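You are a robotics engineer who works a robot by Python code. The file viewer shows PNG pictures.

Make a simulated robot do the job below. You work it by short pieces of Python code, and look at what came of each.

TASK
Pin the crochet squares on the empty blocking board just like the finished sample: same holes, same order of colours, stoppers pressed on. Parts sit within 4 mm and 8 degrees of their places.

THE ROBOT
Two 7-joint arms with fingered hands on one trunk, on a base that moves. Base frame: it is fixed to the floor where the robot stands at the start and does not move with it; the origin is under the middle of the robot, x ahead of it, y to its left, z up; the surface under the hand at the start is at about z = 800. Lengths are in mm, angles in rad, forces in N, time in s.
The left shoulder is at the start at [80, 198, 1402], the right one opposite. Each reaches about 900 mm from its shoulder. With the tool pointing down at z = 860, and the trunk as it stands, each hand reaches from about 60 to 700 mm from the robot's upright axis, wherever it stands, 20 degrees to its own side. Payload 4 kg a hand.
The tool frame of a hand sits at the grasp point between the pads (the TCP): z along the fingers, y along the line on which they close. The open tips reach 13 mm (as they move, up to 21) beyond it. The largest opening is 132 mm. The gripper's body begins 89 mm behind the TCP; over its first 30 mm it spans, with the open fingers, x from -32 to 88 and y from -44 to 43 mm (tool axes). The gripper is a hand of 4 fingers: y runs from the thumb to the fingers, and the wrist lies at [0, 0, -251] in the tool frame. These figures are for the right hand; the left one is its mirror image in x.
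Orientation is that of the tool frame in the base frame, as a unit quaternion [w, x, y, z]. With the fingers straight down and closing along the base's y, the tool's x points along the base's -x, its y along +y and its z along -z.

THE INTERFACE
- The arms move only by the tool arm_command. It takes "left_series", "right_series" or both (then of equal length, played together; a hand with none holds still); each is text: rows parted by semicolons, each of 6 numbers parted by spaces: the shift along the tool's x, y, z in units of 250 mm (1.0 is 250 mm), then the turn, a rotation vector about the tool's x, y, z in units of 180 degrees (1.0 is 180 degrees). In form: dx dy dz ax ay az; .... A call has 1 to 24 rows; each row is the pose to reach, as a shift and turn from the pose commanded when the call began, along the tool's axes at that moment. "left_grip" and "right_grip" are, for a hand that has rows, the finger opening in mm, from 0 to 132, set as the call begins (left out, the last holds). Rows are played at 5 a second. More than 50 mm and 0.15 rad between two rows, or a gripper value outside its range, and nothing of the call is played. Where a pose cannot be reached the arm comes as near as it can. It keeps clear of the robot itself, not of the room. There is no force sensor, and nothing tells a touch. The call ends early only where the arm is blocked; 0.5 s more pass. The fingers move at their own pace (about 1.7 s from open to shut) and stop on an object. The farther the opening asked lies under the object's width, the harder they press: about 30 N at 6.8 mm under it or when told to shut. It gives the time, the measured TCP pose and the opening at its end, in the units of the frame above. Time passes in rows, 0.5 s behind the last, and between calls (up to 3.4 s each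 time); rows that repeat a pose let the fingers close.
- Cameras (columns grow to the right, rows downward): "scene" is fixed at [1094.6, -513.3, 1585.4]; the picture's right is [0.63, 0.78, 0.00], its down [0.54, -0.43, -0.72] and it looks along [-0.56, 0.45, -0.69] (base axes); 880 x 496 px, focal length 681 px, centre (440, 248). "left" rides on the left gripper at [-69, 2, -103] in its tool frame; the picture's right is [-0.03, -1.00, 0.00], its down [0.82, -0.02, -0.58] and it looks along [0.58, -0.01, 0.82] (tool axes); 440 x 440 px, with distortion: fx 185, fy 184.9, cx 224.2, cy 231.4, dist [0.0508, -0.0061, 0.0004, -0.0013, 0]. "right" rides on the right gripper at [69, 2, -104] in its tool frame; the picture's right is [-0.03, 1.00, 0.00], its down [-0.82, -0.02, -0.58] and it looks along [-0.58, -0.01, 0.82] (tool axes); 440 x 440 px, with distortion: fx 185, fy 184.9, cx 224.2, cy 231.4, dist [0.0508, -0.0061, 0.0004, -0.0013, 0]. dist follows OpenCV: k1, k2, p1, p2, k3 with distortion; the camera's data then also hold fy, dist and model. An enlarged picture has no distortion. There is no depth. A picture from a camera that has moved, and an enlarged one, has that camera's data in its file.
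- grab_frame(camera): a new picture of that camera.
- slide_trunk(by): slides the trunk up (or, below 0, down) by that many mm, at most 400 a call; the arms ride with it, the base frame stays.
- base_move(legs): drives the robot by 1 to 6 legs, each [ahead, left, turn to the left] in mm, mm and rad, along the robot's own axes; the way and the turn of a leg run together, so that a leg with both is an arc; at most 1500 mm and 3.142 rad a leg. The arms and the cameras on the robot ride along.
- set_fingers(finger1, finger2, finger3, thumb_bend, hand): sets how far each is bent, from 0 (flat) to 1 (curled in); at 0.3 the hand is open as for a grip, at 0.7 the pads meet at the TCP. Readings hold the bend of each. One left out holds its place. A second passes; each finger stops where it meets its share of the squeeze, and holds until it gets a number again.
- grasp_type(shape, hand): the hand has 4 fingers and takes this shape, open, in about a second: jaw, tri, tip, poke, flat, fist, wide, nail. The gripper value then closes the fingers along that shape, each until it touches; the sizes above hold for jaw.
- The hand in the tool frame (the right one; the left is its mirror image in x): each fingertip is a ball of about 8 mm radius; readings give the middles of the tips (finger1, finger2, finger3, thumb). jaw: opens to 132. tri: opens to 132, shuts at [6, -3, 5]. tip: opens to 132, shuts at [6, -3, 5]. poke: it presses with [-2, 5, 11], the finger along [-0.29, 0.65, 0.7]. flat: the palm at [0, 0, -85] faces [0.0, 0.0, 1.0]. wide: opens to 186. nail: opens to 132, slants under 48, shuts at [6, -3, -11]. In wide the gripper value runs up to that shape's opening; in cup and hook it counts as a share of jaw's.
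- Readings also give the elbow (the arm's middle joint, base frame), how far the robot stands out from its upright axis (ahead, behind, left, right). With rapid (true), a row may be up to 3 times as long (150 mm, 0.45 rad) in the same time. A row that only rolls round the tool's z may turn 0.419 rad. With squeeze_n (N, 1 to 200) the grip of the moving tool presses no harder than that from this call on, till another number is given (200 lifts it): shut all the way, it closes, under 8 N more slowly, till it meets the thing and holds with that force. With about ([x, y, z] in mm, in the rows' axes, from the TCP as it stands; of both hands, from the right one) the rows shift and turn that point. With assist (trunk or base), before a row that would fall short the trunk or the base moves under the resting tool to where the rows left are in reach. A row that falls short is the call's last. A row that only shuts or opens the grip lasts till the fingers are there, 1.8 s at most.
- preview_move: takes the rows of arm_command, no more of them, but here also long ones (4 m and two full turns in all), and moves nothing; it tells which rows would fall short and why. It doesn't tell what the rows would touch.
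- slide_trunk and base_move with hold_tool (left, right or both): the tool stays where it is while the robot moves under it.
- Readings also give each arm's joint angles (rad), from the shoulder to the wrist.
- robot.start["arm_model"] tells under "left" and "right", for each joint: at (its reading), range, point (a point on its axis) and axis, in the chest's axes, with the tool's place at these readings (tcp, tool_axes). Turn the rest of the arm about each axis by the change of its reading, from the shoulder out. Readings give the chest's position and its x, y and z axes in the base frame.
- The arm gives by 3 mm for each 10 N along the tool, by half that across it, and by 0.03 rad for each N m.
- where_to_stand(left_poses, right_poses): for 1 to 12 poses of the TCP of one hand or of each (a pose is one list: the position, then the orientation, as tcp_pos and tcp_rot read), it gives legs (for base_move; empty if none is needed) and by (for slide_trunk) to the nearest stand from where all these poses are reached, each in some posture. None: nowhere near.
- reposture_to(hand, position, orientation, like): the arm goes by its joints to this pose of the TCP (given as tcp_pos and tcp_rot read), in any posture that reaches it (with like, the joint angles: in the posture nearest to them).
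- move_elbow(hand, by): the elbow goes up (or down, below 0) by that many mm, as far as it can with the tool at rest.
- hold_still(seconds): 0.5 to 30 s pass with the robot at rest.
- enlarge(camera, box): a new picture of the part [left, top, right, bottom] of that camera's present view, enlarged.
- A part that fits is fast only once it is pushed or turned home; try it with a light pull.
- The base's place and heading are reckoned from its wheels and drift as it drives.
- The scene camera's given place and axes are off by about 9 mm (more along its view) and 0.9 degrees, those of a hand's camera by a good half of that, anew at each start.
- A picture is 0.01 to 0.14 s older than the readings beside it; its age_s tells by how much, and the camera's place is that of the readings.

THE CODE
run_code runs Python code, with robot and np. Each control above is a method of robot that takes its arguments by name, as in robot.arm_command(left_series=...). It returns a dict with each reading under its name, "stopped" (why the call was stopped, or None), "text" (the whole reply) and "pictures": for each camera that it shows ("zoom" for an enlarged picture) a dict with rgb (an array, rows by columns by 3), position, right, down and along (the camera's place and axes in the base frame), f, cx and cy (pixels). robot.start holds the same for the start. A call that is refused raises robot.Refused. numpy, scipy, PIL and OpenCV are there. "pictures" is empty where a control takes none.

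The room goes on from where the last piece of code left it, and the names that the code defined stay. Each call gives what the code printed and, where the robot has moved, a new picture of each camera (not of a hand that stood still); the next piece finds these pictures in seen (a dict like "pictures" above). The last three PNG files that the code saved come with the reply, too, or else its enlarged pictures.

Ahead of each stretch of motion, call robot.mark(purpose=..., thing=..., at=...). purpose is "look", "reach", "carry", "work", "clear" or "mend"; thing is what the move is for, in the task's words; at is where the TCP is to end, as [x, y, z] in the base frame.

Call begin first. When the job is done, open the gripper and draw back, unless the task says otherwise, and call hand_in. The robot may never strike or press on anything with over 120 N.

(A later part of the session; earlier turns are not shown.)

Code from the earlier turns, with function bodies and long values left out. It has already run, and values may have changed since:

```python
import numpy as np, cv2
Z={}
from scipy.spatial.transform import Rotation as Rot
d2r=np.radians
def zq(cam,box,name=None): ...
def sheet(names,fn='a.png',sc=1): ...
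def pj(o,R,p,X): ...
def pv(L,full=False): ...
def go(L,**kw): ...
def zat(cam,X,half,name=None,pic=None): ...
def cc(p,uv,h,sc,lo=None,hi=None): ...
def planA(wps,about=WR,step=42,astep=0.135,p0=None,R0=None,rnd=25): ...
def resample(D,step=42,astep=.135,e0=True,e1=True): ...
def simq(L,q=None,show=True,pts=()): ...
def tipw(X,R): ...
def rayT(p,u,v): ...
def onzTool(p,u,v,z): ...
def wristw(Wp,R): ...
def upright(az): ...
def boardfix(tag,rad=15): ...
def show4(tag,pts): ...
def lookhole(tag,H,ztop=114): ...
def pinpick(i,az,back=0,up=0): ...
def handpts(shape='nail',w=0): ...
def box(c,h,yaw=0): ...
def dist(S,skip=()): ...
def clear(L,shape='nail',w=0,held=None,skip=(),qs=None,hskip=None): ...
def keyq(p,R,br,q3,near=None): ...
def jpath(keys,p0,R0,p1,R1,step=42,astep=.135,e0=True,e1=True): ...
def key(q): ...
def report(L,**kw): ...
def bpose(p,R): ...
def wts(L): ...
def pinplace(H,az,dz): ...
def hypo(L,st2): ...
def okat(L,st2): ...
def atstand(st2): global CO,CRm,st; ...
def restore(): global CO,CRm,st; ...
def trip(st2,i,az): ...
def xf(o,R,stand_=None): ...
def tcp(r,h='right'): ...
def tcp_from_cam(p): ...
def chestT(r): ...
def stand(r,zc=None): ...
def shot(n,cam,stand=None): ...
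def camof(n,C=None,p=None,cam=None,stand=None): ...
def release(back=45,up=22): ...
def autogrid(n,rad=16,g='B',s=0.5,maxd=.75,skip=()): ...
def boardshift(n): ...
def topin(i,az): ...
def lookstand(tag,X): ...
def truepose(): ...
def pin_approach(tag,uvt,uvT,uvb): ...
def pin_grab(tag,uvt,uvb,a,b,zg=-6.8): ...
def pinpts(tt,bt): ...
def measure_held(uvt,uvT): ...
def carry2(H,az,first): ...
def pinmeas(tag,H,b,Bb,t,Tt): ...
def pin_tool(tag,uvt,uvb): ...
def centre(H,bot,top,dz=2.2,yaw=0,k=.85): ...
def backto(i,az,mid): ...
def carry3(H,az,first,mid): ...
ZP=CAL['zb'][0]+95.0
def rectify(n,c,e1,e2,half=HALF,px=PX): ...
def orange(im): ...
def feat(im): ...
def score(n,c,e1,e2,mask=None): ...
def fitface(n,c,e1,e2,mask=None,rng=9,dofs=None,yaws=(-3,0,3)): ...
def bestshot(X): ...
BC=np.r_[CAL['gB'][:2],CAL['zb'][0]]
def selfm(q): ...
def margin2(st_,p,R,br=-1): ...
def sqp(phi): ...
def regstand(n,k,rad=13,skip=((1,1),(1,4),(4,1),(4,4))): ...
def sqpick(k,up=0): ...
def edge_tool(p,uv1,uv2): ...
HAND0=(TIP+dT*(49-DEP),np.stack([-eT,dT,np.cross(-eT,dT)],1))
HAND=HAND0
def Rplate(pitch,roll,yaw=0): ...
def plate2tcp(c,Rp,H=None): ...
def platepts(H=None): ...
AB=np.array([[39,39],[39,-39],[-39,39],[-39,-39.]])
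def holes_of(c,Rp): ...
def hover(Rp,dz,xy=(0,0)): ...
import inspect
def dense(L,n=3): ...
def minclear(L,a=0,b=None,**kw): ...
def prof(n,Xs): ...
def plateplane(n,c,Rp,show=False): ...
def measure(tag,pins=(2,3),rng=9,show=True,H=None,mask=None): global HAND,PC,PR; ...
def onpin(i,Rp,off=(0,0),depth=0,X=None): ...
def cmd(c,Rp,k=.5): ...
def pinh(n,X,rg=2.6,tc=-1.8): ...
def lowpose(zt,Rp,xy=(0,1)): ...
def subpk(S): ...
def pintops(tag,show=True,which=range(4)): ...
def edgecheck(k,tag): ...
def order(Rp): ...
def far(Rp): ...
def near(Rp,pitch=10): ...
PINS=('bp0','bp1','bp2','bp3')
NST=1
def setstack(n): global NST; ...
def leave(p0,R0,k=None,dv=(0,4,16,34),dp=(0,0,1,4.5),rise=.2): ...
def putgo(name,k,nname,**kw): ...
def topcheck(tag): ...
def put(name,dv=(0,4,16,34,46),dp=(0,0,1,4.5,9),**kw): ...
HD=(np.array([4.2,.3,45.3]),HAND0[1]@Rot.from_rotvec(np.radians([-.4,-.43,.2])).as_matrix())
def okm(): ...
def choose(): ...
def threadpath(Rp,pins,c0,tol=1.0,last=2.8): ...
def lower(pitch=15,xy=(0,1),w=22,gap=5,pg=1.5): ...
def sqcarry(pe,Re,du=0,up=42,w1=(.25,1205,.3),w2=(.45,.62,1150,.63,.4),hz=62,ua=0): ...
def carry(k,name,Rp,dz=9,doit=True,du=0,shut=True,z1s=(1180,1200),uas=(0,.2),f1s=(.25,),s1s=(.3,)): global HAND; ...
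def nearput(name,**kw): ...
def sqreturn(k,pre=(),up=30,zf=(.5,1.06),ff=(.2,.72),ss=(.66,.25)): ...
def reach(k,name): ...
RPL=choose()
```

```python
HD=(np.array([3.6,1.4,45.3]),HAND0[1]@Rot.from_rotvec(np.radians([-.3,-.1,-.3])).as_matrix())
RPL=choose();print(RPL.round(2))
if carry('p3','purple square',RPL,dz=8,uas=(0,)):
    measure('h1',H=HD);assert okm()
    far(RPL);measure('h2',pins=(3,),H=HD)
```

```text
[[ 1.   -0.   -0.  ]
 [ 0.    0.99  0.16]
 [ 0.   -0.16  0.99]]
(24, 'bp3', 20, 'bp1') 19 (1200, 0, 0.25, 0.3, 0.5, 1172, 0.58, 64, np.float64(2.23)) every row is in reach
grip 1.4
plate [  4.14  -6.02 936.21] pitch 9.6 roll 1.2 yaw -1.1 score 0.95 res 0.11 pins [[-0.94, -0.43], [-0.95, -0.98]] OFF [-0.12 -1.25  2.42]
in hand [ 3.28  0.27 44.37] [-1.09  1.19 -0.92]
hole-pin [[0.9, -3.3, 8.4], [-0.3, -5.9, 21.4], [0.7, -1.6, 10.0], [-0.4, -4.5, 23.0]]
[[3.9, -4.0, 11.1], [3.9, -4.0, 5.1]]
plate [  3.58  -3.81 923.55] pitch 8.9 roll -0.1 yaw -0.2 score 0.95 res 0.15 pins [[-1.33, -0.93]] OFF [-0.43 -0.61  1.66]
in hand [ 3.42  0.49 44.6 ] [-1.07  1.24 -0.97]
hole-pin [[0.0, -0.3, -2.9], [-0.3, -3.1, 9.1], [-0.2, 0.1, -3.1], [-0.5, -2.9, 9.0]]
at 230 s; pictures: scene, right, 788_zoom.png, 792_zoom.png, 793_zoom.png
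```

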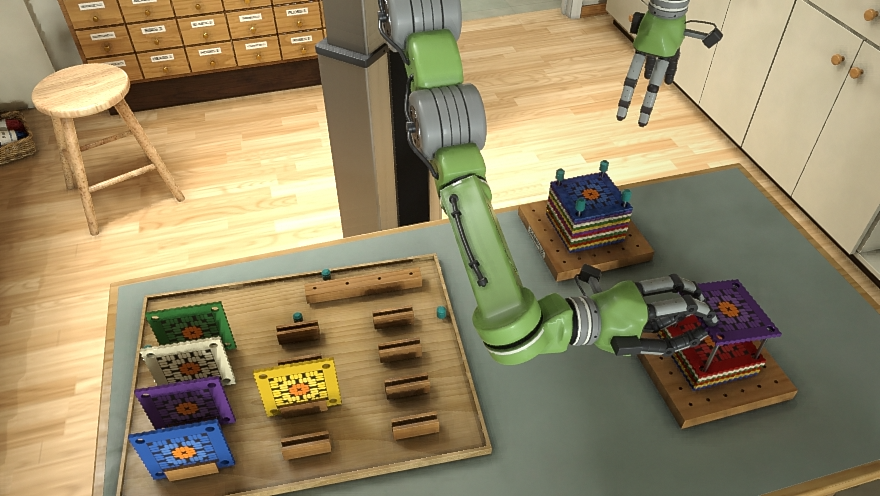

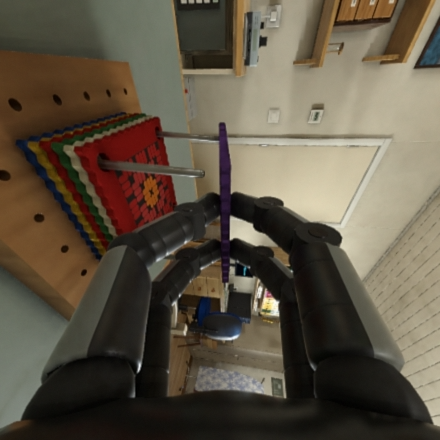

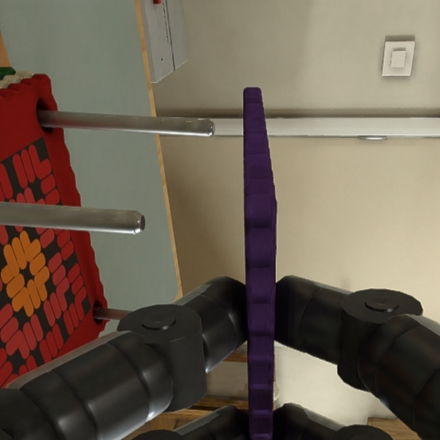

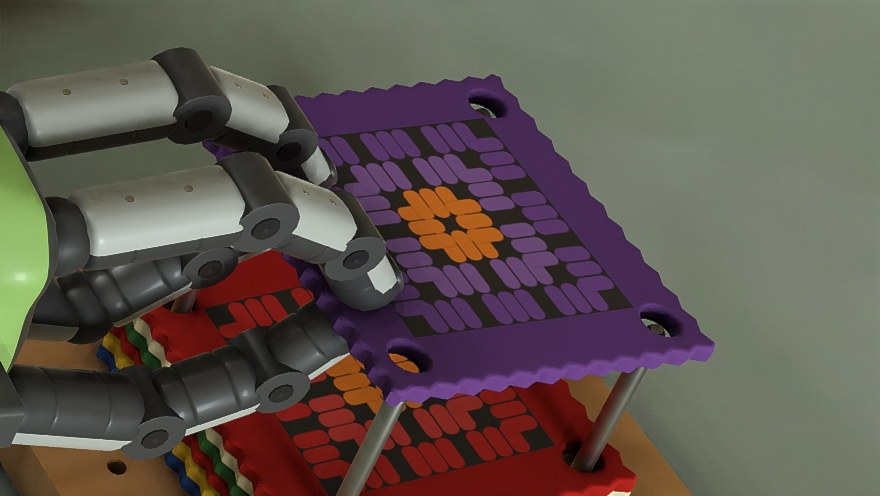

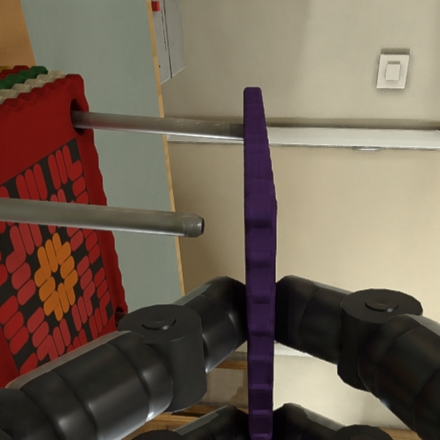

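```python
nearput('purple square',gap=3.5,xy=(-1.2,2.2))
```

```text
[[3.8, -1.1, -1.1], [3.8, -1.1, -7.1]]
plate [  2.23  -1.45 904.52] pitch 10.2 roll 0.0 yaw 0.1 score 0.95 res 0.11 pins [] OFF [-0.95 -0.49  1.61]
in hand [ 3.25 -0.09 44.34] [-1.05  1.17 -0.93]
hole-pin [[-1.5, 2.0, -22.9], [-1.5, -0.5, -9.1], [-1.8, 2.0, -22.9], [-1.6, -0.7, -9.1]]
change in hand [ 0.02 -0.07  0.04]
far edge over the stack 16.1
down to [758.32 423.28 901.  ] (9, 'mystack')
(4, 'mystack')
top square 7 off [-2.2 -3.1] yaw -0.4 score 0.90
pin tops [([-0.7, -4.5], 0.96), ([-0.4, -1.3], 0.95), ([-0.4, -4.5], 0.95), ([-0.2, -0.3], 0.93)]
at 234 s; pictures: scene, right, thr.png, pins.png, a.png
```

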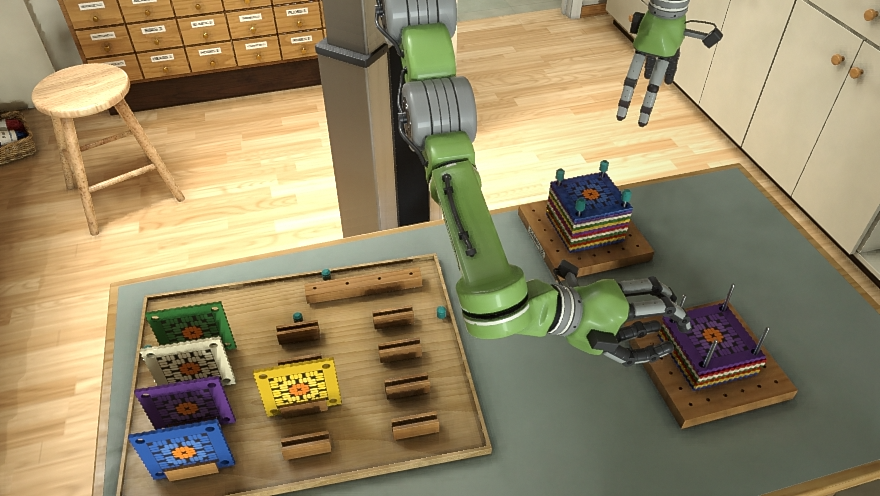

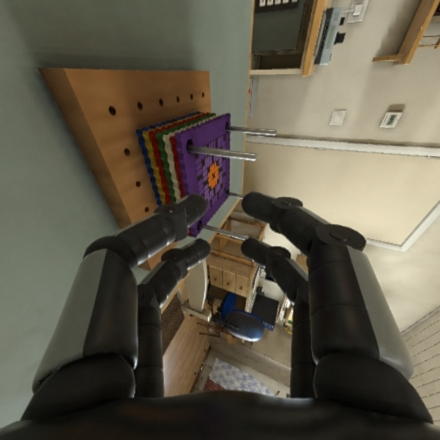

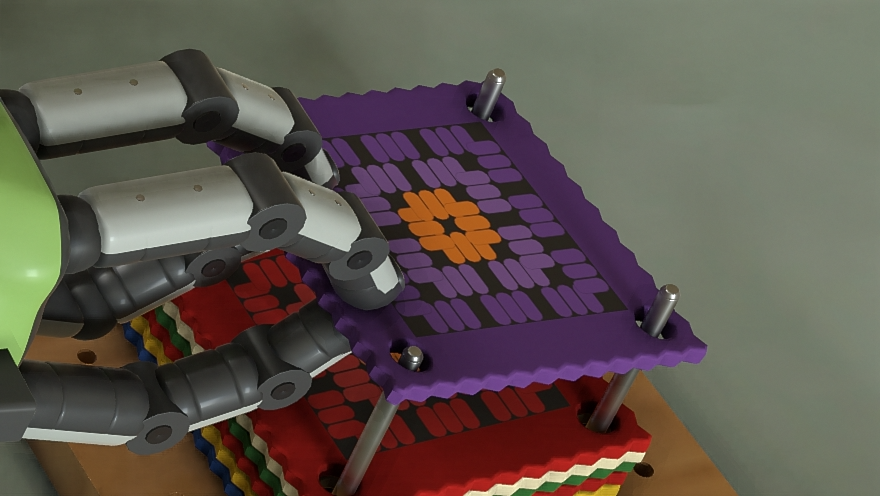

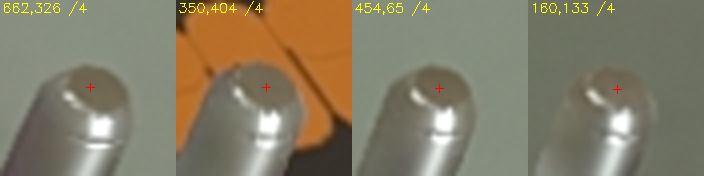

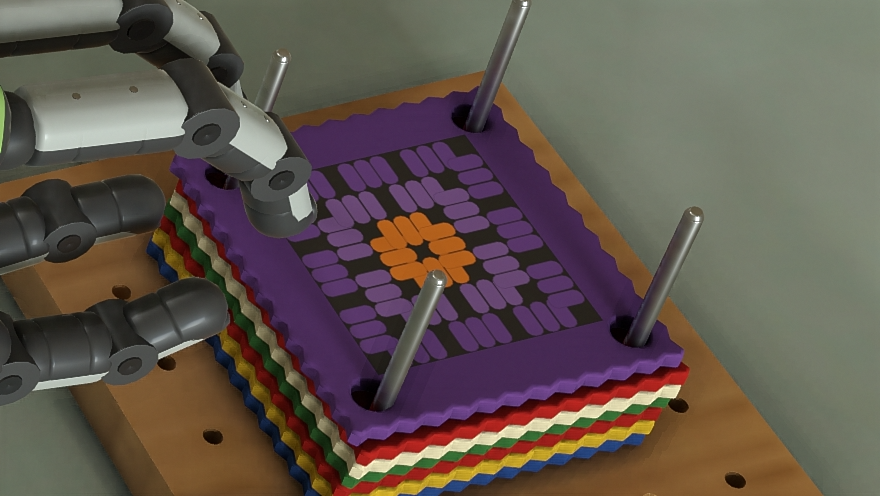

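```python
x=reach('y2','yellow square')
```

```text
(44, 'bp3') (16, 'y2') 18
square off the middle: at grip 0.5, tilt -0.0 0.0 deg, res 0.14 tool y is [ 1.   -0.07  0.  ] OFF [-1.4  -0.93 -0.77]
at 238 s; pictures: scene, right, 810_zoom.png
```

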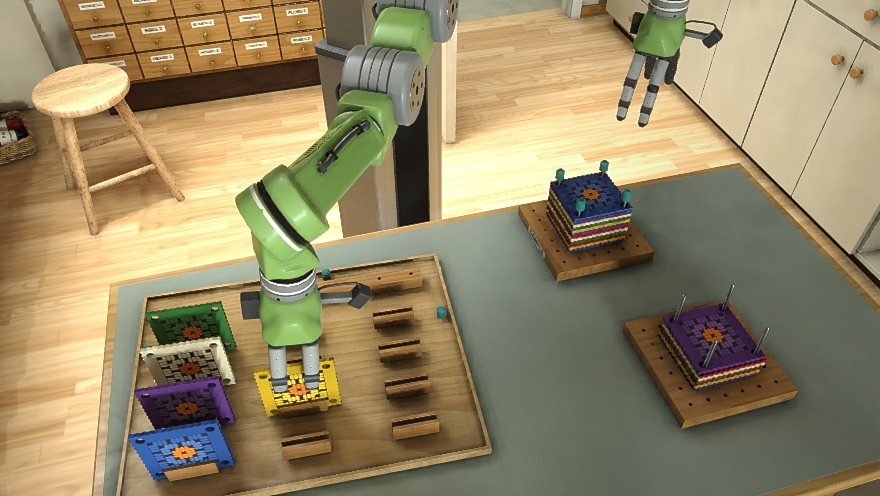

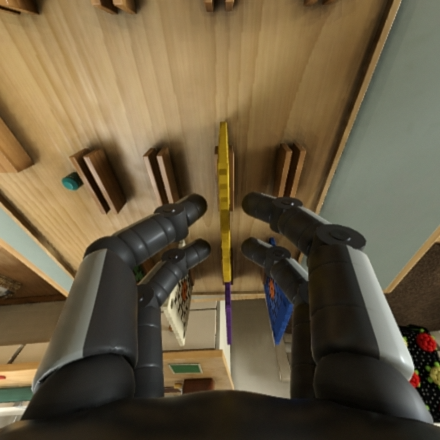

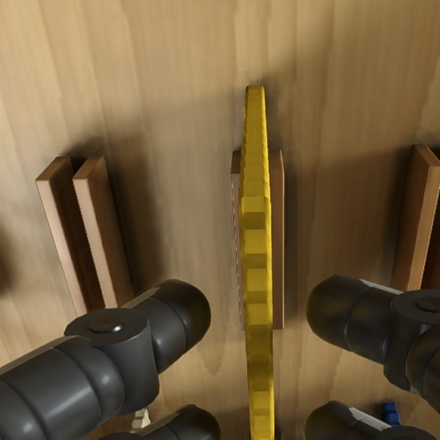

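```python
RPL=choose();print(RPL.round(2))
if carry('y2','yellow square',RPL,dz=8):
    measure('h1',H=HD);assert okm()
    far(RPL);measure('h2',pins=(3,),H=HD)
```

```text
[[ 1.   -0.   -0.  ]
 [ 0.    0.99  0.16]
 [ 0.   -0.16  0.99]]
(23, 'bp3', 19, 'sloty3') 19 (1200, 0, 0.25, 0.3, 0.5, 1172, 0.58, 52, np.float64(2.36)) every row is in reach
grip 3.9
plate [ -2.75  -2.67 933.67] pitch 8.7 roll 0.2 yaw 0.6 score 0.98 res 0.06 pins [[-0.37, 0.37], [0.03, -0.88]] OFF [-2.48  2.03 -0.3 ]
in hand [ 2.92  0.42 44.36] [-0.19 -0.22 -0.04]
hole-pin [[-2.4, 1.3, 7.2], [-2.0, -1.1, 18.9], [-2.6, 0.6, 7.4], [-2.2, -2.6, 19.1]]
[[-0.9, -3.4, 11.1], [-0.9, -3.4, 5.1]]
plate [ -1.78  -1.86 922.98] pitch 8.8 roll -0.1 yaw 0.0 score 0.99 res 0.10 pins [[-2.01, -1.55]] OFF [-0.92  0.52 -0.75]
in hand [ 4.16  1.51 45.94] [-0.15 -0.18 -0.04]
hole-pin [[-1.0, 1.7, -3.4], [-1.4, -0.6, 8.5], [-1.3, 1.7, -3.6], [-1.6, -1.5, 8.3]]
at 244 s; pictures: scene, right, 817_zoom.png, 821_zoom.png, 822_zoom.png
```

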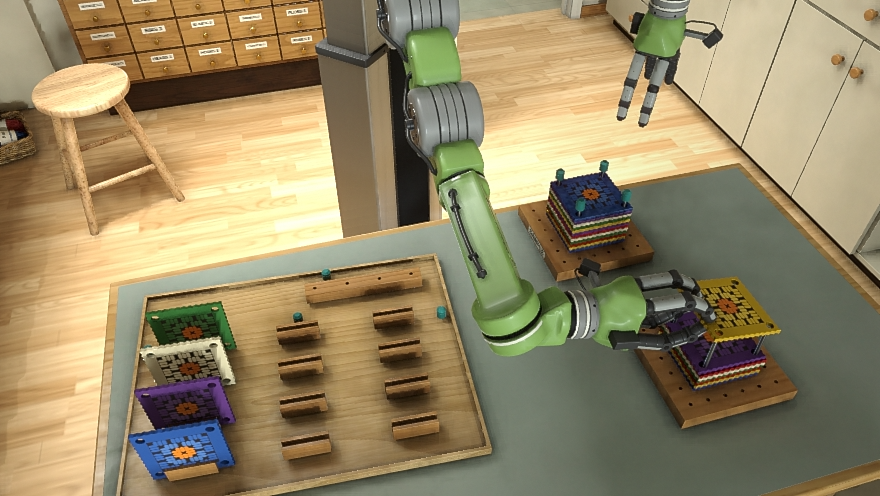

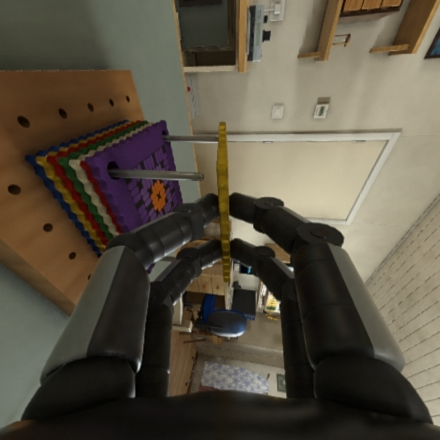

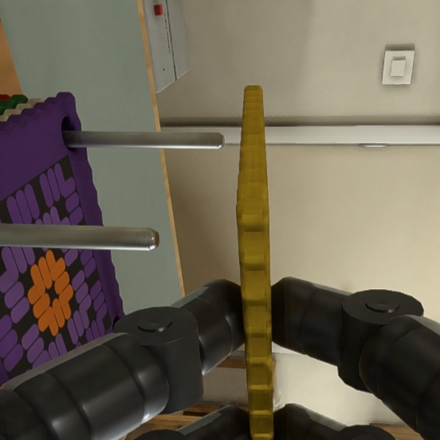

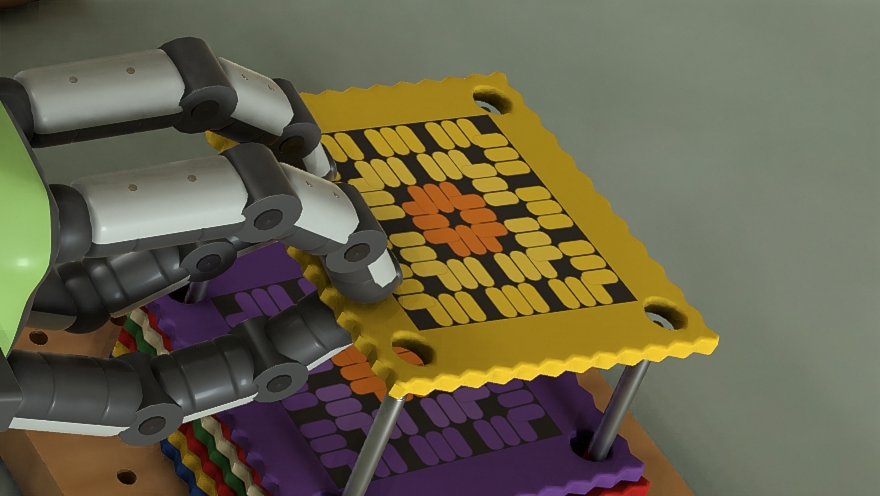

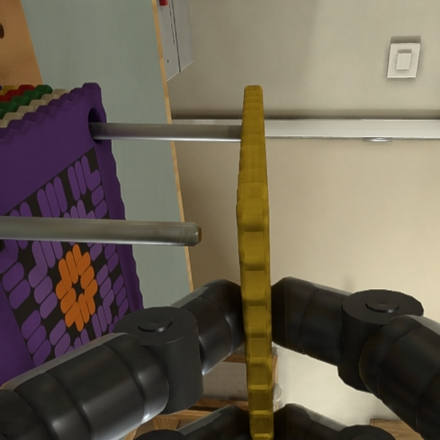

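```python
def near(Rp,pitch=10,end=None,depth=9.5):
    o=order(Rp);C=threadpath(Rp,o[2:],PC);R0_=Rplate(pitch,0);xy=(C[-1][:2]-BC[:2])*.75 if end is None else np.array(end)
    z=onpin(o[3],R0_,depth=depth)[2];L=[cmd(c,Rp,.4) for c in C]
    if end is not None: L.append(cmd(np.r_[(C[-1][:2]+BC[:2]+xy)/2,(z+onpin(o[3],R0_,depth=4)[2])/2],R0_,.4))
    L.append(cmd(np.r_[BC[:2]+xy,z],R0_,.4))
    print(np.round(np.array(C)-[*BC[:2],ZP],1).tolist(),minclear(L,shape='jaw',w=6,skip=PINS));assert minclear(L,shape='jaw',w=6,skip=PINS)[0]>=1;go(L,quiet=True)
H0=HAND;near(RPL,end=(3.0,4.0));measure('h3',pins=(),H=HD);print(np.degrees(Rot.from_matrix(H0[1].T@HAND[1]).as_rotvec()))
zat('scene',BC+[20,-20,25],42,'sd');print(boardshift('sd'))
```

```text
[[-0.6, -1.0, -1.1], [-0.6, -1.0, -7.1]] (11, 'mystack')
plate [  1.86   3.88 903.21] pitch 10.0 roll 0.3 yaw 0.2 score 0.98 res 0.08 pins [] OFF [-0.16  0.71 -0.42]
in hand [ 5.42  0.5  45.35] [-0.14 -0.11  0.08]
hole-pin [[2.4, 7.4, -24.3], [2.4, 5.3, -10.8], [2.2, 7.2, -23.8], [2.2, 4.2, -10.3]]
[0.01 0.07 0.12]
(13, array([ 0.2 , -0.04,  0.  ]))
at 246 s; pictures: scene, right, 827_zoom.png, 828_zoom.png, 829_zoom.png
```

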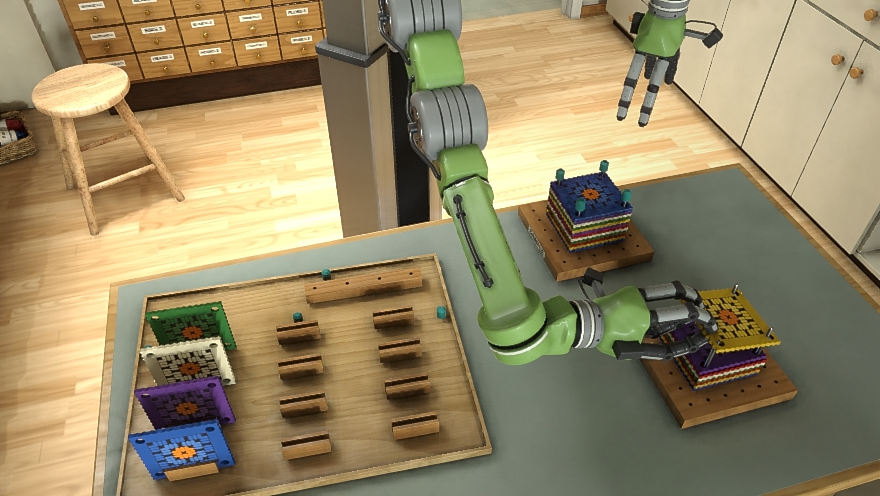

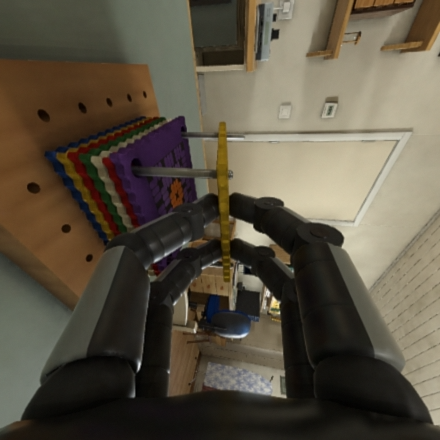

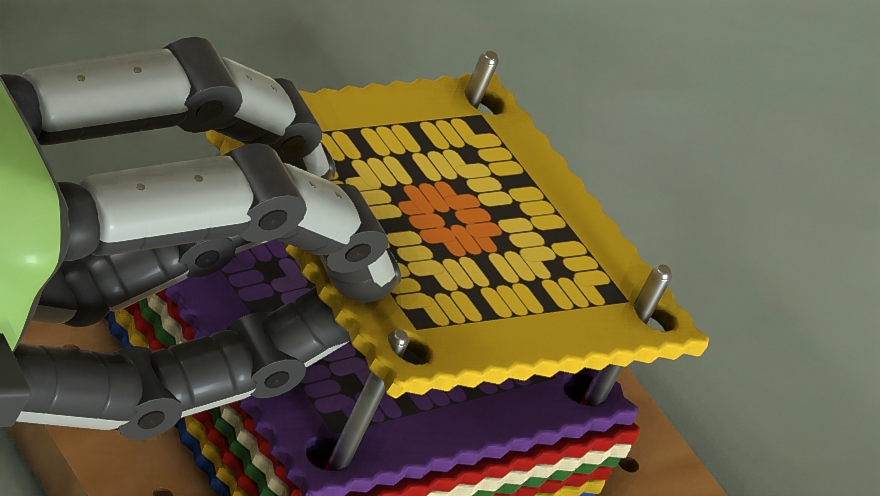

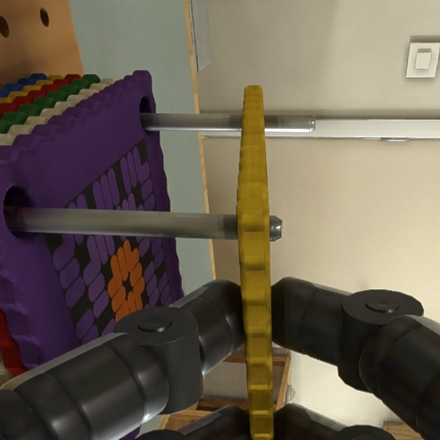

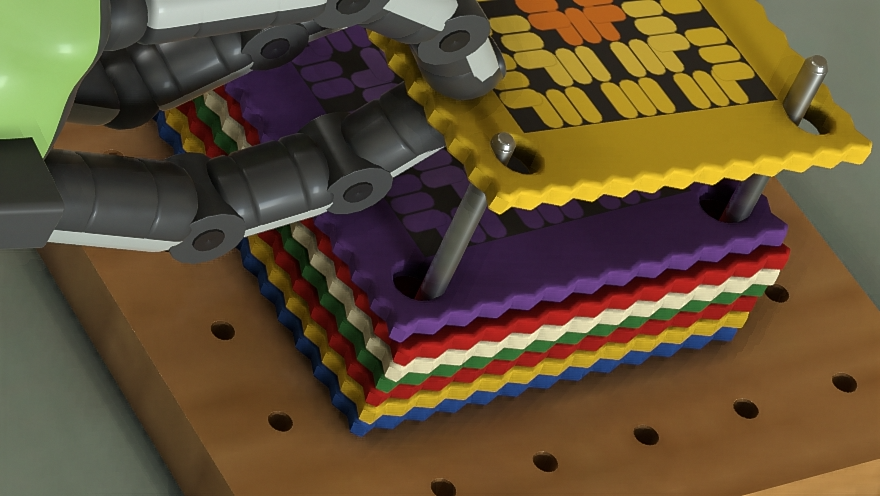

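```python
im=rectify('h3s',PC+PR[:,2]*3,PR[:,0],PR[:,1],half=55,px=8);im=(255*(im/255.)**.7).astype(np.uint8).copy()
for t in (-49,-48,-47,-46,46,47,48,49):
    x=int((t+55)*8);cv2.line(im,(x,420),(x,460),(255,0,0),1);cv2.line(im,(420,x),(460,x),(255,0,0),1)
for a,b in AB: cv2.circle(im,(int((a+55)*8),int((b+55)*8)),int(5.1*8),(255,0,0),1)
sheet([im],'a.png')
```

```text
at 246 s; pictures: a.png
```

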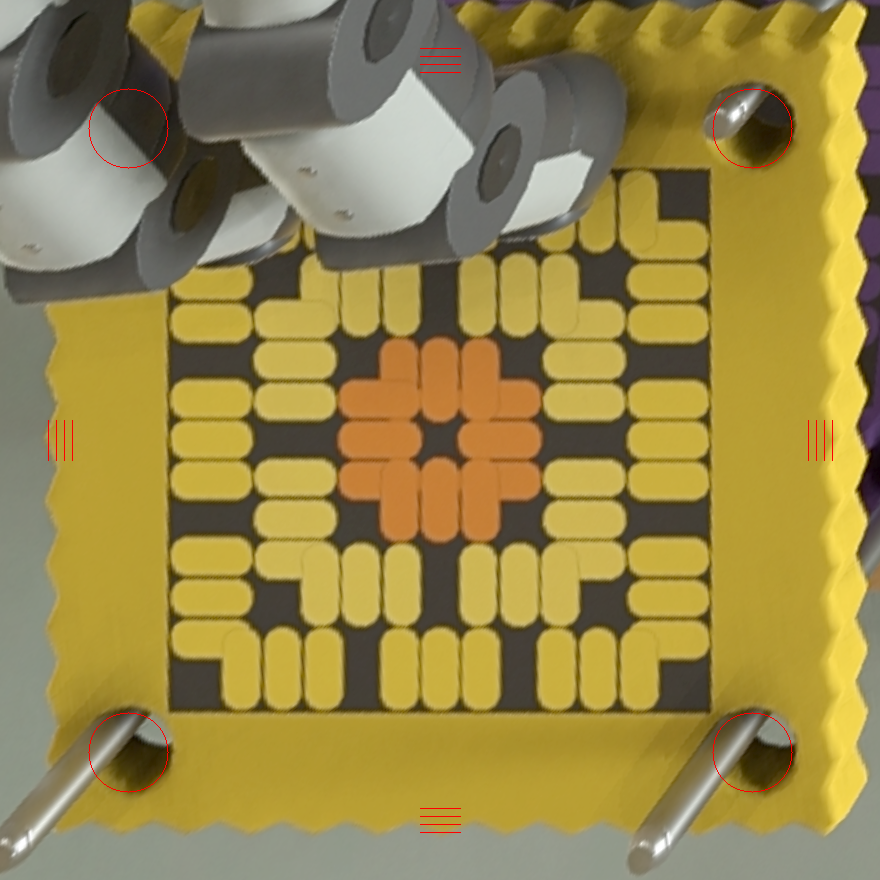

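```python
SEQ=['blue','yellow','red','green','white','red','purple','yellow','green','white','purple','blue']
tt=np.linspace(-49,49,23);rr=np.where(np.arange(23)%2==0,49,47.6)
side=np.stack([rr[:-1],tt[:-1]],1);OUT=np.vstack([side@np.array([[np.cos(a),np.sin(a)],[-np.sin(a),np.cos(a)]]) for a in np.arange(4)*np.pi/2])
def layermask(n,c,z0,x,sh,S=16):
    a=d2r(x[2]);P=OUT@np.array([[np.cos(a),np.sin(a)],[-np.sin(a),np.cos(a)]])+c[:2]+x[:2];o,R=camof(n);m=np.zeros(sh,np.uint8)
    for h in np.linspace(0,6,7):
        uv=pj(o,R,Z[n],np.c_[P,np.full(len(P),z0+h)])-.5;cv2.fillPoly(m,[np.round(uv*S).astype(np.int32)],255,cv2.LINE_AA,4)
    return m.astype(np.float32)/255
def classes(rgb):
    f=cv2.GaussianBlur(rgb,(0,0),.7).astype(np.float32)+3;hsv=cv2.cvtColor(f/260,cv2.COLOR_RGB2HSV);h,s,v=hsv[...,0],hsv[...,1],hsv[...,2]
    return dict(blue=(h>195)&(h<245)&(s>.35),purple=(h>255)&(h<320)&(s>.3),red=((h>340)|(h<14))&(s>.55),green=(h>85)&(h<165)&(s>.38),yellow=(h>41)&(h<62)&(s>.6),white=(h>30)&(h<65)&(s>.12)&(s<.45)&(v>.2))
def stackfit(n,N,c=None,X0=None,show=True,topvis=True):
    c=BC if c is None else c;sh=Z[n]['rgb'].shape[:2];CL=classes(Z[n]['rgb']);X=np.zeros((N,3)) if X0 is None else X0.copy()
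    M=[layermask(n,c,c[2]+6*k,X[k],sh) for k in range(N)]
    for it,steps in enumerate(((2,1),(1,.5),(.5,.25),(.25,))):
        for k in range(N-1,-1,-1):
            vis=np.ones(sh,np.float32)
            for j in range(k+1,N): vis*=1-M[j]
            own=CL[SEQ[k]].astype(np.float32);oth=np.zeros(sh,np.float32)
            for nm in CL:
                if nm!=SEQ[k] and (k==0 or nm in SEQ[max(0,k-2):k]): oth=np.maximum(oth,CL[nm])
            rgb=Z[n]['rgb'].astype(float);wood=(~np.any([CL[q] for q in CL],0))&(rgb.max(2)>45)
            band=cv2.dilate(M[k],np.ones((25,25)))*(1-cv2.erode(M[k],np.ones((25,25))))
            W=(own-oth-.3*wood)*vis*band;f=lambda x:(layermask(n,c,c[2]+6*k,x,sh)*W).sum();b=f(X[k])
            for s in steps:
                for _ in range(3):
                    ok=False
                    for d in ([1,0,0],[-1,0,0],[0,1,0],[0,-1,0],[0,0,1],[0,0,-1]):
                        v=f(X[k]+np.array(d)*s)
                        if v>b: b=v;X[k]=X[k]+np.array(d)*s;ok=True
                    if not ok: break
            M[k]=layermask(n,c,c[2]+6*k,X[k],sh)
    if show:
        im=(255*(Z[n]['rgb']/255.)**.7).astype(np.uint8).copy();lab=np.zeros(sh,np.uint8)
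        for k in range(N): lab[M[k]>.5]=k+1
        e=(cv2.dilate(lab,np.ones((2,2)))!=lab);im[e]=(0,255,255);sheet([im],'fit.png')
    return X
X=stackfit('sd',7);print(X)
```

```text
[[-1.   -2.25  0.  ]
 [-0.75 -1.75  0.25]
 [-1.25 -1.5   0.  ]
 [-0.75 -1.    0.  ]
 [ 0.5  -1.25  0.  ]
 [ 0.5  -1.    0.  ]
 [-1.75 -2.    0.  ]]
at 246 s; pictures: fit.png
```

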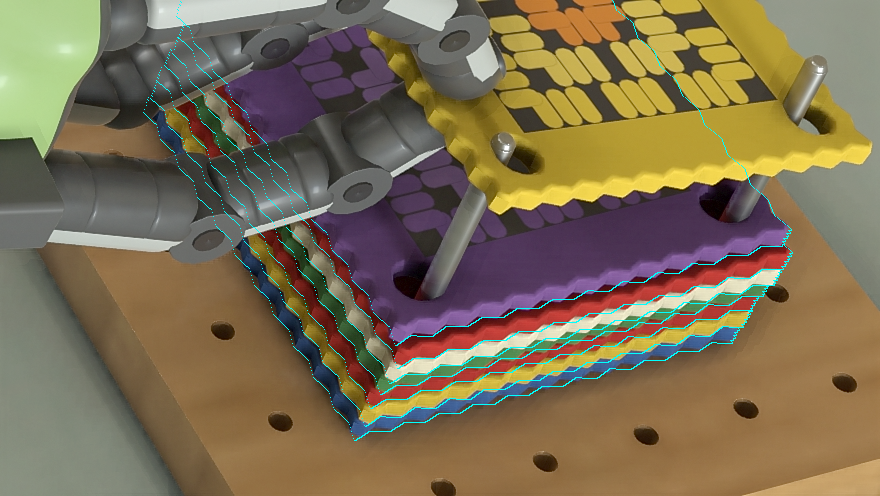

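```python
put('yellow square',gap=3.5,xy=(.8,2.2));print(stackfit('d1s',NST))
```

```text
far edge over the stack 14.6
down to [761.34 421.78 906.  ] (10, 'mystack')
(4, 'mystack')
top square 8 off [ 2.  -3.4] yaw -0.4 score 0.94
pin tops [([0.1, -4.5], 0.95), ([-0.2, -1.3], 0.95), ([0.5, -4.5], 0.94), ([-0.2, -0.4], 0.94)]
[[-1.   -2.25  0.  ]
 [-0.75 -1.75  0.  ]
 [-1.25 -1.5   0.  ]
 [-0.75 -1.25  0.25]
 [ 0.5  -1.5   0.  ]
 [ 0.75 -1.25  0.  ]
 [-1.75 -1.5  -0.25]
 [ 2.25 -3.25 -0.25]]
at 248 s; pictures: scene, right, pins.png, fit.png
```

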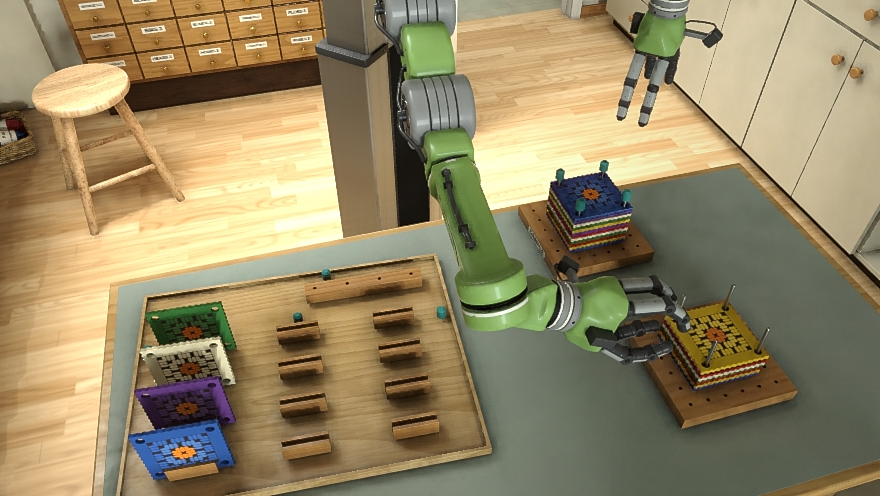

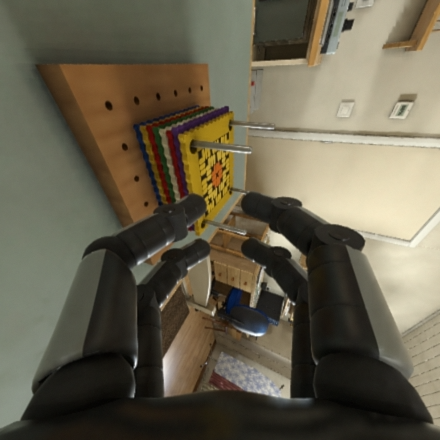

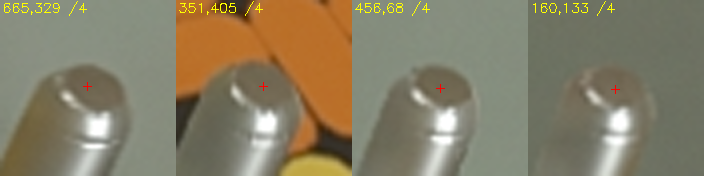

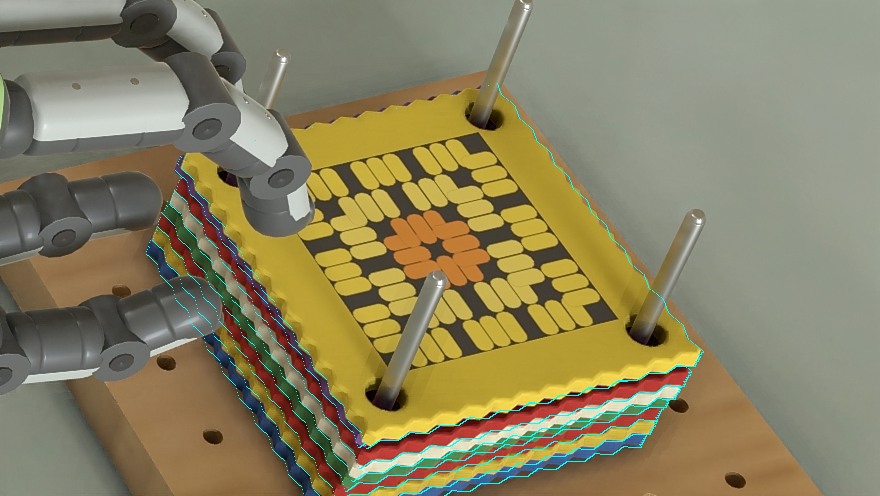

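```python
PO=np.array([3.2,1.0,1.0])
L=sqreturn('g1');report(L,shape='jaw',w=22);print(pv(L))
```

```text
[ 0.86 -0.02  0.83  0.66  1.66 -1.79 -1.05] [757. 361. 913.] wr [ 730.  138. 1027.] az 83 pitch 27 (42, 'bp3')
[ 0.89 -0.09  0.93  0.68  1.59 -1.85 -0.86] [748. 334. 910.] wr [ 722.  124. 1045.] az 83 pitch 32 (64, 'bp3')
[ 0.93 -0.15  1.02  0.69  1.54 -1.94 -0.68] [736. 306. 909.] wr [ 715.  109. 1063.] az 84 pitch 38 (73, 'table')
[ 0.97 -0.22  1.12  0.69  1.51 -2.05 -0.5 ] [719. 274. 909.] wr [ 705.   91. 1081.] az 86 pitch 43 (76, 'table')
[ 1.03 -0.28  1.23  0.67  1.5  -2.19 -0.32] [697. 237. 912.] wr [ 694.   69. 1099.] az 89 pitch 48 (81, 'tray')
[ 1.08 -0.33  1.3   0.68  1.45 -2.23 -0.2 ] [691. 201. 915.] wr [ 682.   48. 1114.] az 87 pitch 52 (75, 'tray')
[ 1.16 -0.37  1.37  0.68  1.4  -2.28 -0.09] [681. 157. 919.] wr [ 668.   20. 1129.] az 85 pitch 57 (76, 'tray')
[ 1.24 -0.4   1.43  0.67  1.36 -2.35  0.01] [666. 110. 924.] wr [ 652.   -9. 1145.] az 83 pitch 61 (75, 'slotr3')
[ 1.32 -0.41  1.49  0.65  1.32 -2.41  0.1 ] [649.  65. 930.] wr [ 637.  -38. 1159.] az 83 pitch 66 (79, 'slotr3')
[ 1.4  -0.4   1.53  0.62  1.27 -2.46  0.17] [631.  20. 937.] wr [ 623.  -65. 1173.] az 85 pitch 70 (91, 'slotr3')
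[ 1.46 -0.38  1.54  0.6   1.2  -2.49  0.24] [611. -22. 939.] wr [ 610.  -90. 1182.] az 89 pitch 74 (97, 'slotb2')
[ 1.53 -0.33  1.48  0.64  1.11 -2.47  0.2 ] [596. -68. 940.] wr [ 596. -116. 1187.] az 89 pitch 79 (85, 'g1')
[ 1.6  -0.26  1.39  0.7   1.01 -2.43  0.12] [ 583. -115.  937.] wr [ 582. -142. 1187.] az 88 pitch 84 (42, 'g1')
[ 1.66 -0.19  1.28  0.75  0.88 -2.35  0.02] [ 570. -162.  934.] wr [ 569. -166. 1185.] az 86 pitch 89 (15, 'g1')
[ 1.71 -0.12  1.18  0.79  0.77 -2.26 -0.06] [ 557. -204.  932.] wr [ 558. -187. 1183.] az -94 pitch 86 (14, 'g1')
[ 1.73 -0.09  1.14  0.81  0.72 -2.22 -0.1 ] [ 551. -223.  932.] wr [ 553. -197. 1182.] az -94 pitch 84 (15, 'g1')
[ 1.73 -0.08  1.11  0.81  0.7  -2.19 -0.12] [ 551. -223.  922.] wr [ 553. -197. 1172.] az -94 pitch 84 (8, 'g1')
[ 1.73 -0.08  1.08  0.82  0.68 -2.15 -0.14] [ 551. -223.  910.] wr [ 553. -197. 1160.] az -94 pitch 84 (4, 'g1')
[ 1.73 -0.08  1.06  0.82  0.66 -2.13 -0.15] [ 551. -223.  902.] wr [ 553. -197. 1152.] az -94 pitch 84 (4, 'g1')
every row is in reach
at 248 s; pictures: scene
```

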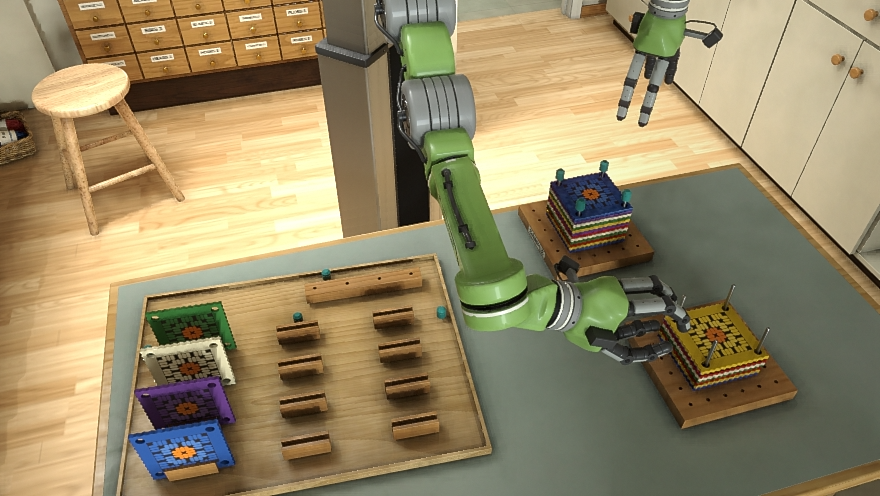

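```python
PO=np.array([4.3,1.0,1.0])
x=reach('g1','green square')
```

```text
(23, 'w1') (14, 'g1') 19
square off the middle: at grip -1.8, tilt 0.1 -0.3 deg, res 0.03 tool y is [ 1.   -0.07  0.  ] OFF [-0.11 -2.42 -0.62]
at 253 s; pictures: scene, right, 843_zoom.png
```

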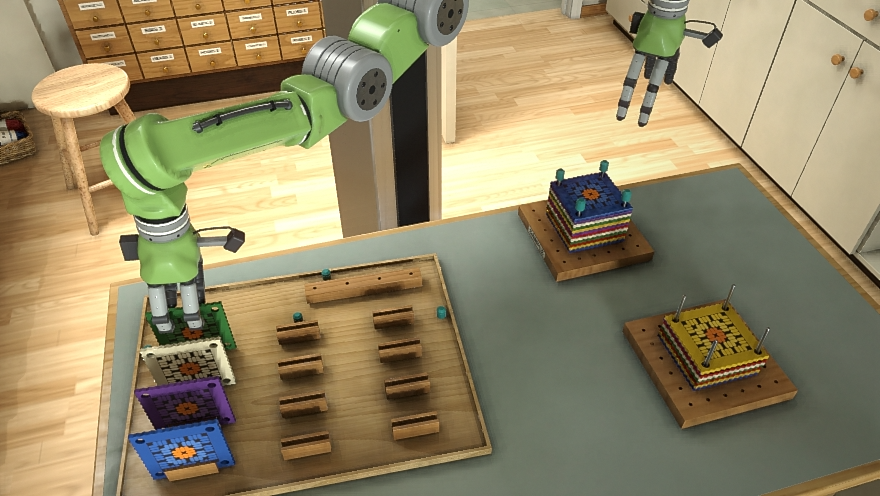

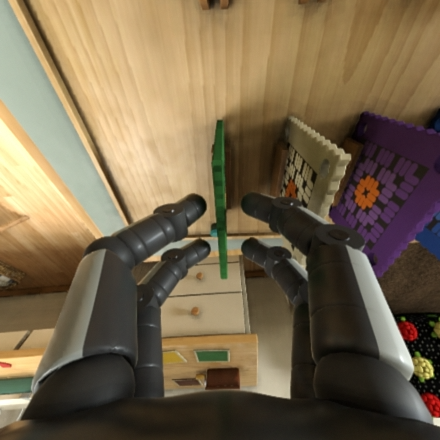

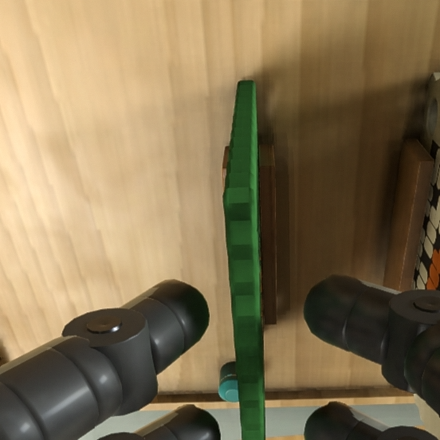

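```python
zq('right',[190,205,240,255],'stD3');shot('stD3','right')
RPL=choose();print(RPL.round(2))
if carry('g1','green square',RPL,dz=8,z1s=(1195,1212),uas=(0,.12),f1s=(.25,.32)):
    measure('h1',H=HD);assert okm()
    far(RPL);measure('h2',pins=(3,),H=HD)
```

```text
[[ 1.   -0.   -0.  ]
 [ 0.    0.99  0.16]
 [ 0.   -0.16  0.99]]
(23, 'bp3', 20, 'bp0') 20 (1212, 0.12, 0.25, 0.3, 0.62, 1150, 0.58, 52, np.float64(2.73)) right hand would fall short: row 8, 9 (row 8: joint 3, 6 at its end (1 is at the shoulder); short by 24.0 mm and 0.052 rad; another posture of the arm reaches the last pose; with assist the robot looks for a place from which the rows are in reach)
[ 1.73 -0.09  1.12  0.77  0.66 -2.12 -0.16] [ 552. -223.  909.] wr [ 554. -197. 1159.] az -94 pitch 84 (19, 'w1', -8, 'slotg1')
[ 1.73 -0.1   1.15  0.76  0.68 -2.16 -0.13] [ 552. -223.  922.] wr [ 554. -197. 1172.] az -94 pitch 84 (28, 'w1', -1, 'slotg1')
[ 1.73 -0.1   1.2   0.75  0.71 -2.21 -0.1 ] [ 552. -223.  938.] wr [ 554. -197. 1188.] az -94 pitch 84 (39, 'w1', 15, 'slotg1')
[ 1.7  -0.15  1.27  0.73  0.81 -2.29 -0.02] [ 557. -193.  940.] wr [ 558. -184. 1191.] az -94 pitch 88 (40, 'w1', 15, 'slotg1')
[ 1.66 -0.24  1.41  0.67  0.97 -2.41  0.13] [ 566. -144.  946.] wr [ 565. -163. 1197.] az 86 pitch 86 (43, 'w1', 29, 'tray')
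[ 1.62 -0.33  1.55  0.58  1.13 -2.51  0.27] [575. -95. 956.] wr [ 571. -141. 1203.] az 86 pitch 79 (75, 'w1', 25, 'slotw2')
[ 1.57 -0.4   1.62  0.58  1.33 -2.63  0.46] [584. -46. 966.] wr [ 579. -119. 1206.] az 86 pitch 73 (119, 'w1', 37, 'slotw2')
[ 1.51 -0.45  1.62  0.63  1.53 -2.73  0.59] [598.  -2. 972.] wr [ 588.  -97. 1204.] az 84 pitch 67 (132, 'slotr3', 49, 'slotr3')
[ 1.46 -0.48  1.61  0.68  1.6  -2.7   0.51] [615.  35. 975.] wr [ 597.  -78. 1198.] az 81 pitch 63 (126, 'slotr3', 42, 'slotr3')
[ 1.4  -0.49  1.57  0.73  1.66 -2.65  0.42] [632.  74. 975.] wr [ 608.  -56. 1189.] az 80 pitch 58 (124, 'slotr3', 50, 'slotr3')
[ 1.34 -0.49  1.52  0.77  1.72 -2.61  0.33] [645. 113. 977.] wr [ 619.  -34. 1179.] az 80 pitch 53 (126, 'slotr3', 63, 'tray')
[ 1.27 -0.49  1.47  0.81  1.77 -2.56  0.22] [655. 151. 980.] wr [ 630.  -12. 1169.] az 81 pitch 49 (137, 'slotr3', 80, 'tray')
[ 1.21 -0.47  1.41  0.84  1.81 -2.51  0.11] [663. 188. 982.] wr [ 641.    9. 1157.] az 83 pitch 44 (140, 'tray', 92, 'table')
[ 1.15 -0.43  1.33  0.86  1.85 -2.45 -0.01] [669. 224. 983.] wr [ 653.   31. 1143.] az 85 pitch 40 (142, 'tray', 100, 'table')
[ 1.07 -0.35  1.18  0.92  1.83 -2.27 -0.2 ] [694. 268. 982.] wr [ 670.   59. 1120.] az 83 pitch 33 (146, 'tray', 78, 'bp3')
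[ 0.99 -0.26  1.04  0.92  1.82 -2.09 -0.42] [715. 309. 979.] wr [ 687.   87. 1093.] az 83 pitch 27 (115, 'bp3', 35, 'bp3')
[ 0.92 -0.17  0.91  0.88  1.85 -1.95 -0.64] [732. 348. 978.] wr [ 704.  114. 1066.] az 83 pitch 21 (79, 'bp3', 22, 'bp1')
[ 0.85 -0.06  0.79  0.83  1.91 -1.86 -0.85] [745. 382. 978.] wr [ 720.  140. 1040.] az 84 pitch 14 (53, 'bp3', 40, 'bp1')
[ 0.81  0.05  0.65  0.74  1.95 -1.78 -1.09] [755. 406. 957.] wr [ 731.  160. 1002.] az 84 pitch 10 (23, 'bp3', 20, 'bp0')
[ 0.79  0.12  0.56  0.68  1.98 -1.74 -1.24] [759. 415. 940.] wr [735. 168. 978.] az 84 pitch 9 (11, 'bp3', 7, 'bp0')
at 253 s; pictures: scene, 845_zoom.png
```

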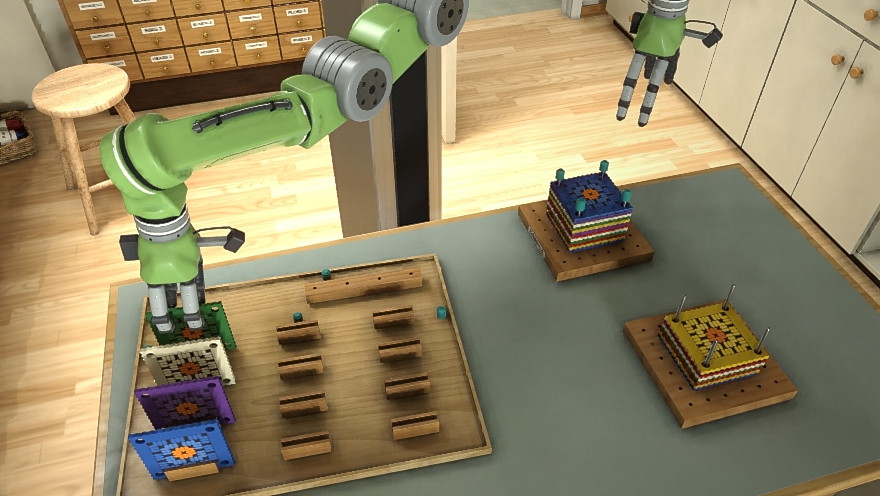

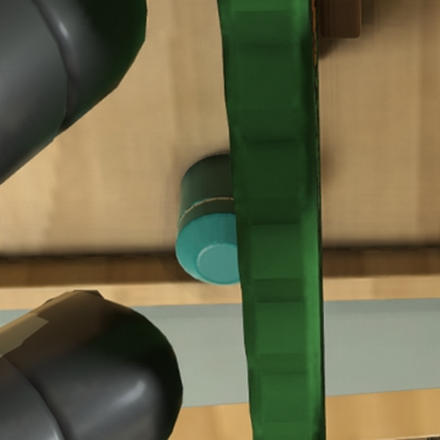

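```python
exec(inspect.getsource(carry).replace('-2.72','-2.6').replace('(.5,.62),(1150,1172)','(.6,.7),(1145,1165)'))
if carry('g1','green square',RPL,dz=8,z1s=(1188,1200),uas=(.15,.3),f1s=(.3,.4),s1s=(.22,.3)):
    measure('h1',H=HD);assert okm()
    far(RPL);measure('h2',pins=(3,),H=HD)
```

```text
(23, 'bp3', 20, 'bp1') 20 (1200, 0.15, 0.3, 0.22, 0.6, 1145, 0.58, 52, np.float64(2.48)) every row is in reach
grip 2.8
plate [ -2.14  -0.81 935.24] pitch 9.8 roll -1.0 yaw 0.4 score 0.95 res 0.11 pins [[-0.49, -1.08], [-0.81, -1.13]] OFF [-2.19  1.43  2.19]
in hand [ 3.85  0.08 46.85] [-1.1  -1.2  -0.11]
hole-pin [[-2.3, 2.8, 8.7], [-1.8, 0.8, 22.0], [-2.6, 2.4, 7.4], [-1.7, -0.5, 20.7]]
[[0.1, -3.3, 11.1], [0.1, -3.3, 5.1]]
plate [ -0.22  -4.55 923.63] pitch 9.3 roll 0.0 yaw -0.2 score 0.95 res 0.20 pins [[0.99, -1.18]] OFF [-1.29  1.33  2.75]
in hand [ 3.67 -0.89 45.02] [-1.23 -1.19 -0.2 ]
hole-pin [[-0.2, -1.2, -3.2], [-0.2, -3.3, 9.4], [-0.5, -0.9, -3.2], [-0.1, -3.9, 9.4]]
at 261 s; pictures: scene, right, 858_zoom.png, 862_zoom.png, 863_zoom.png
```

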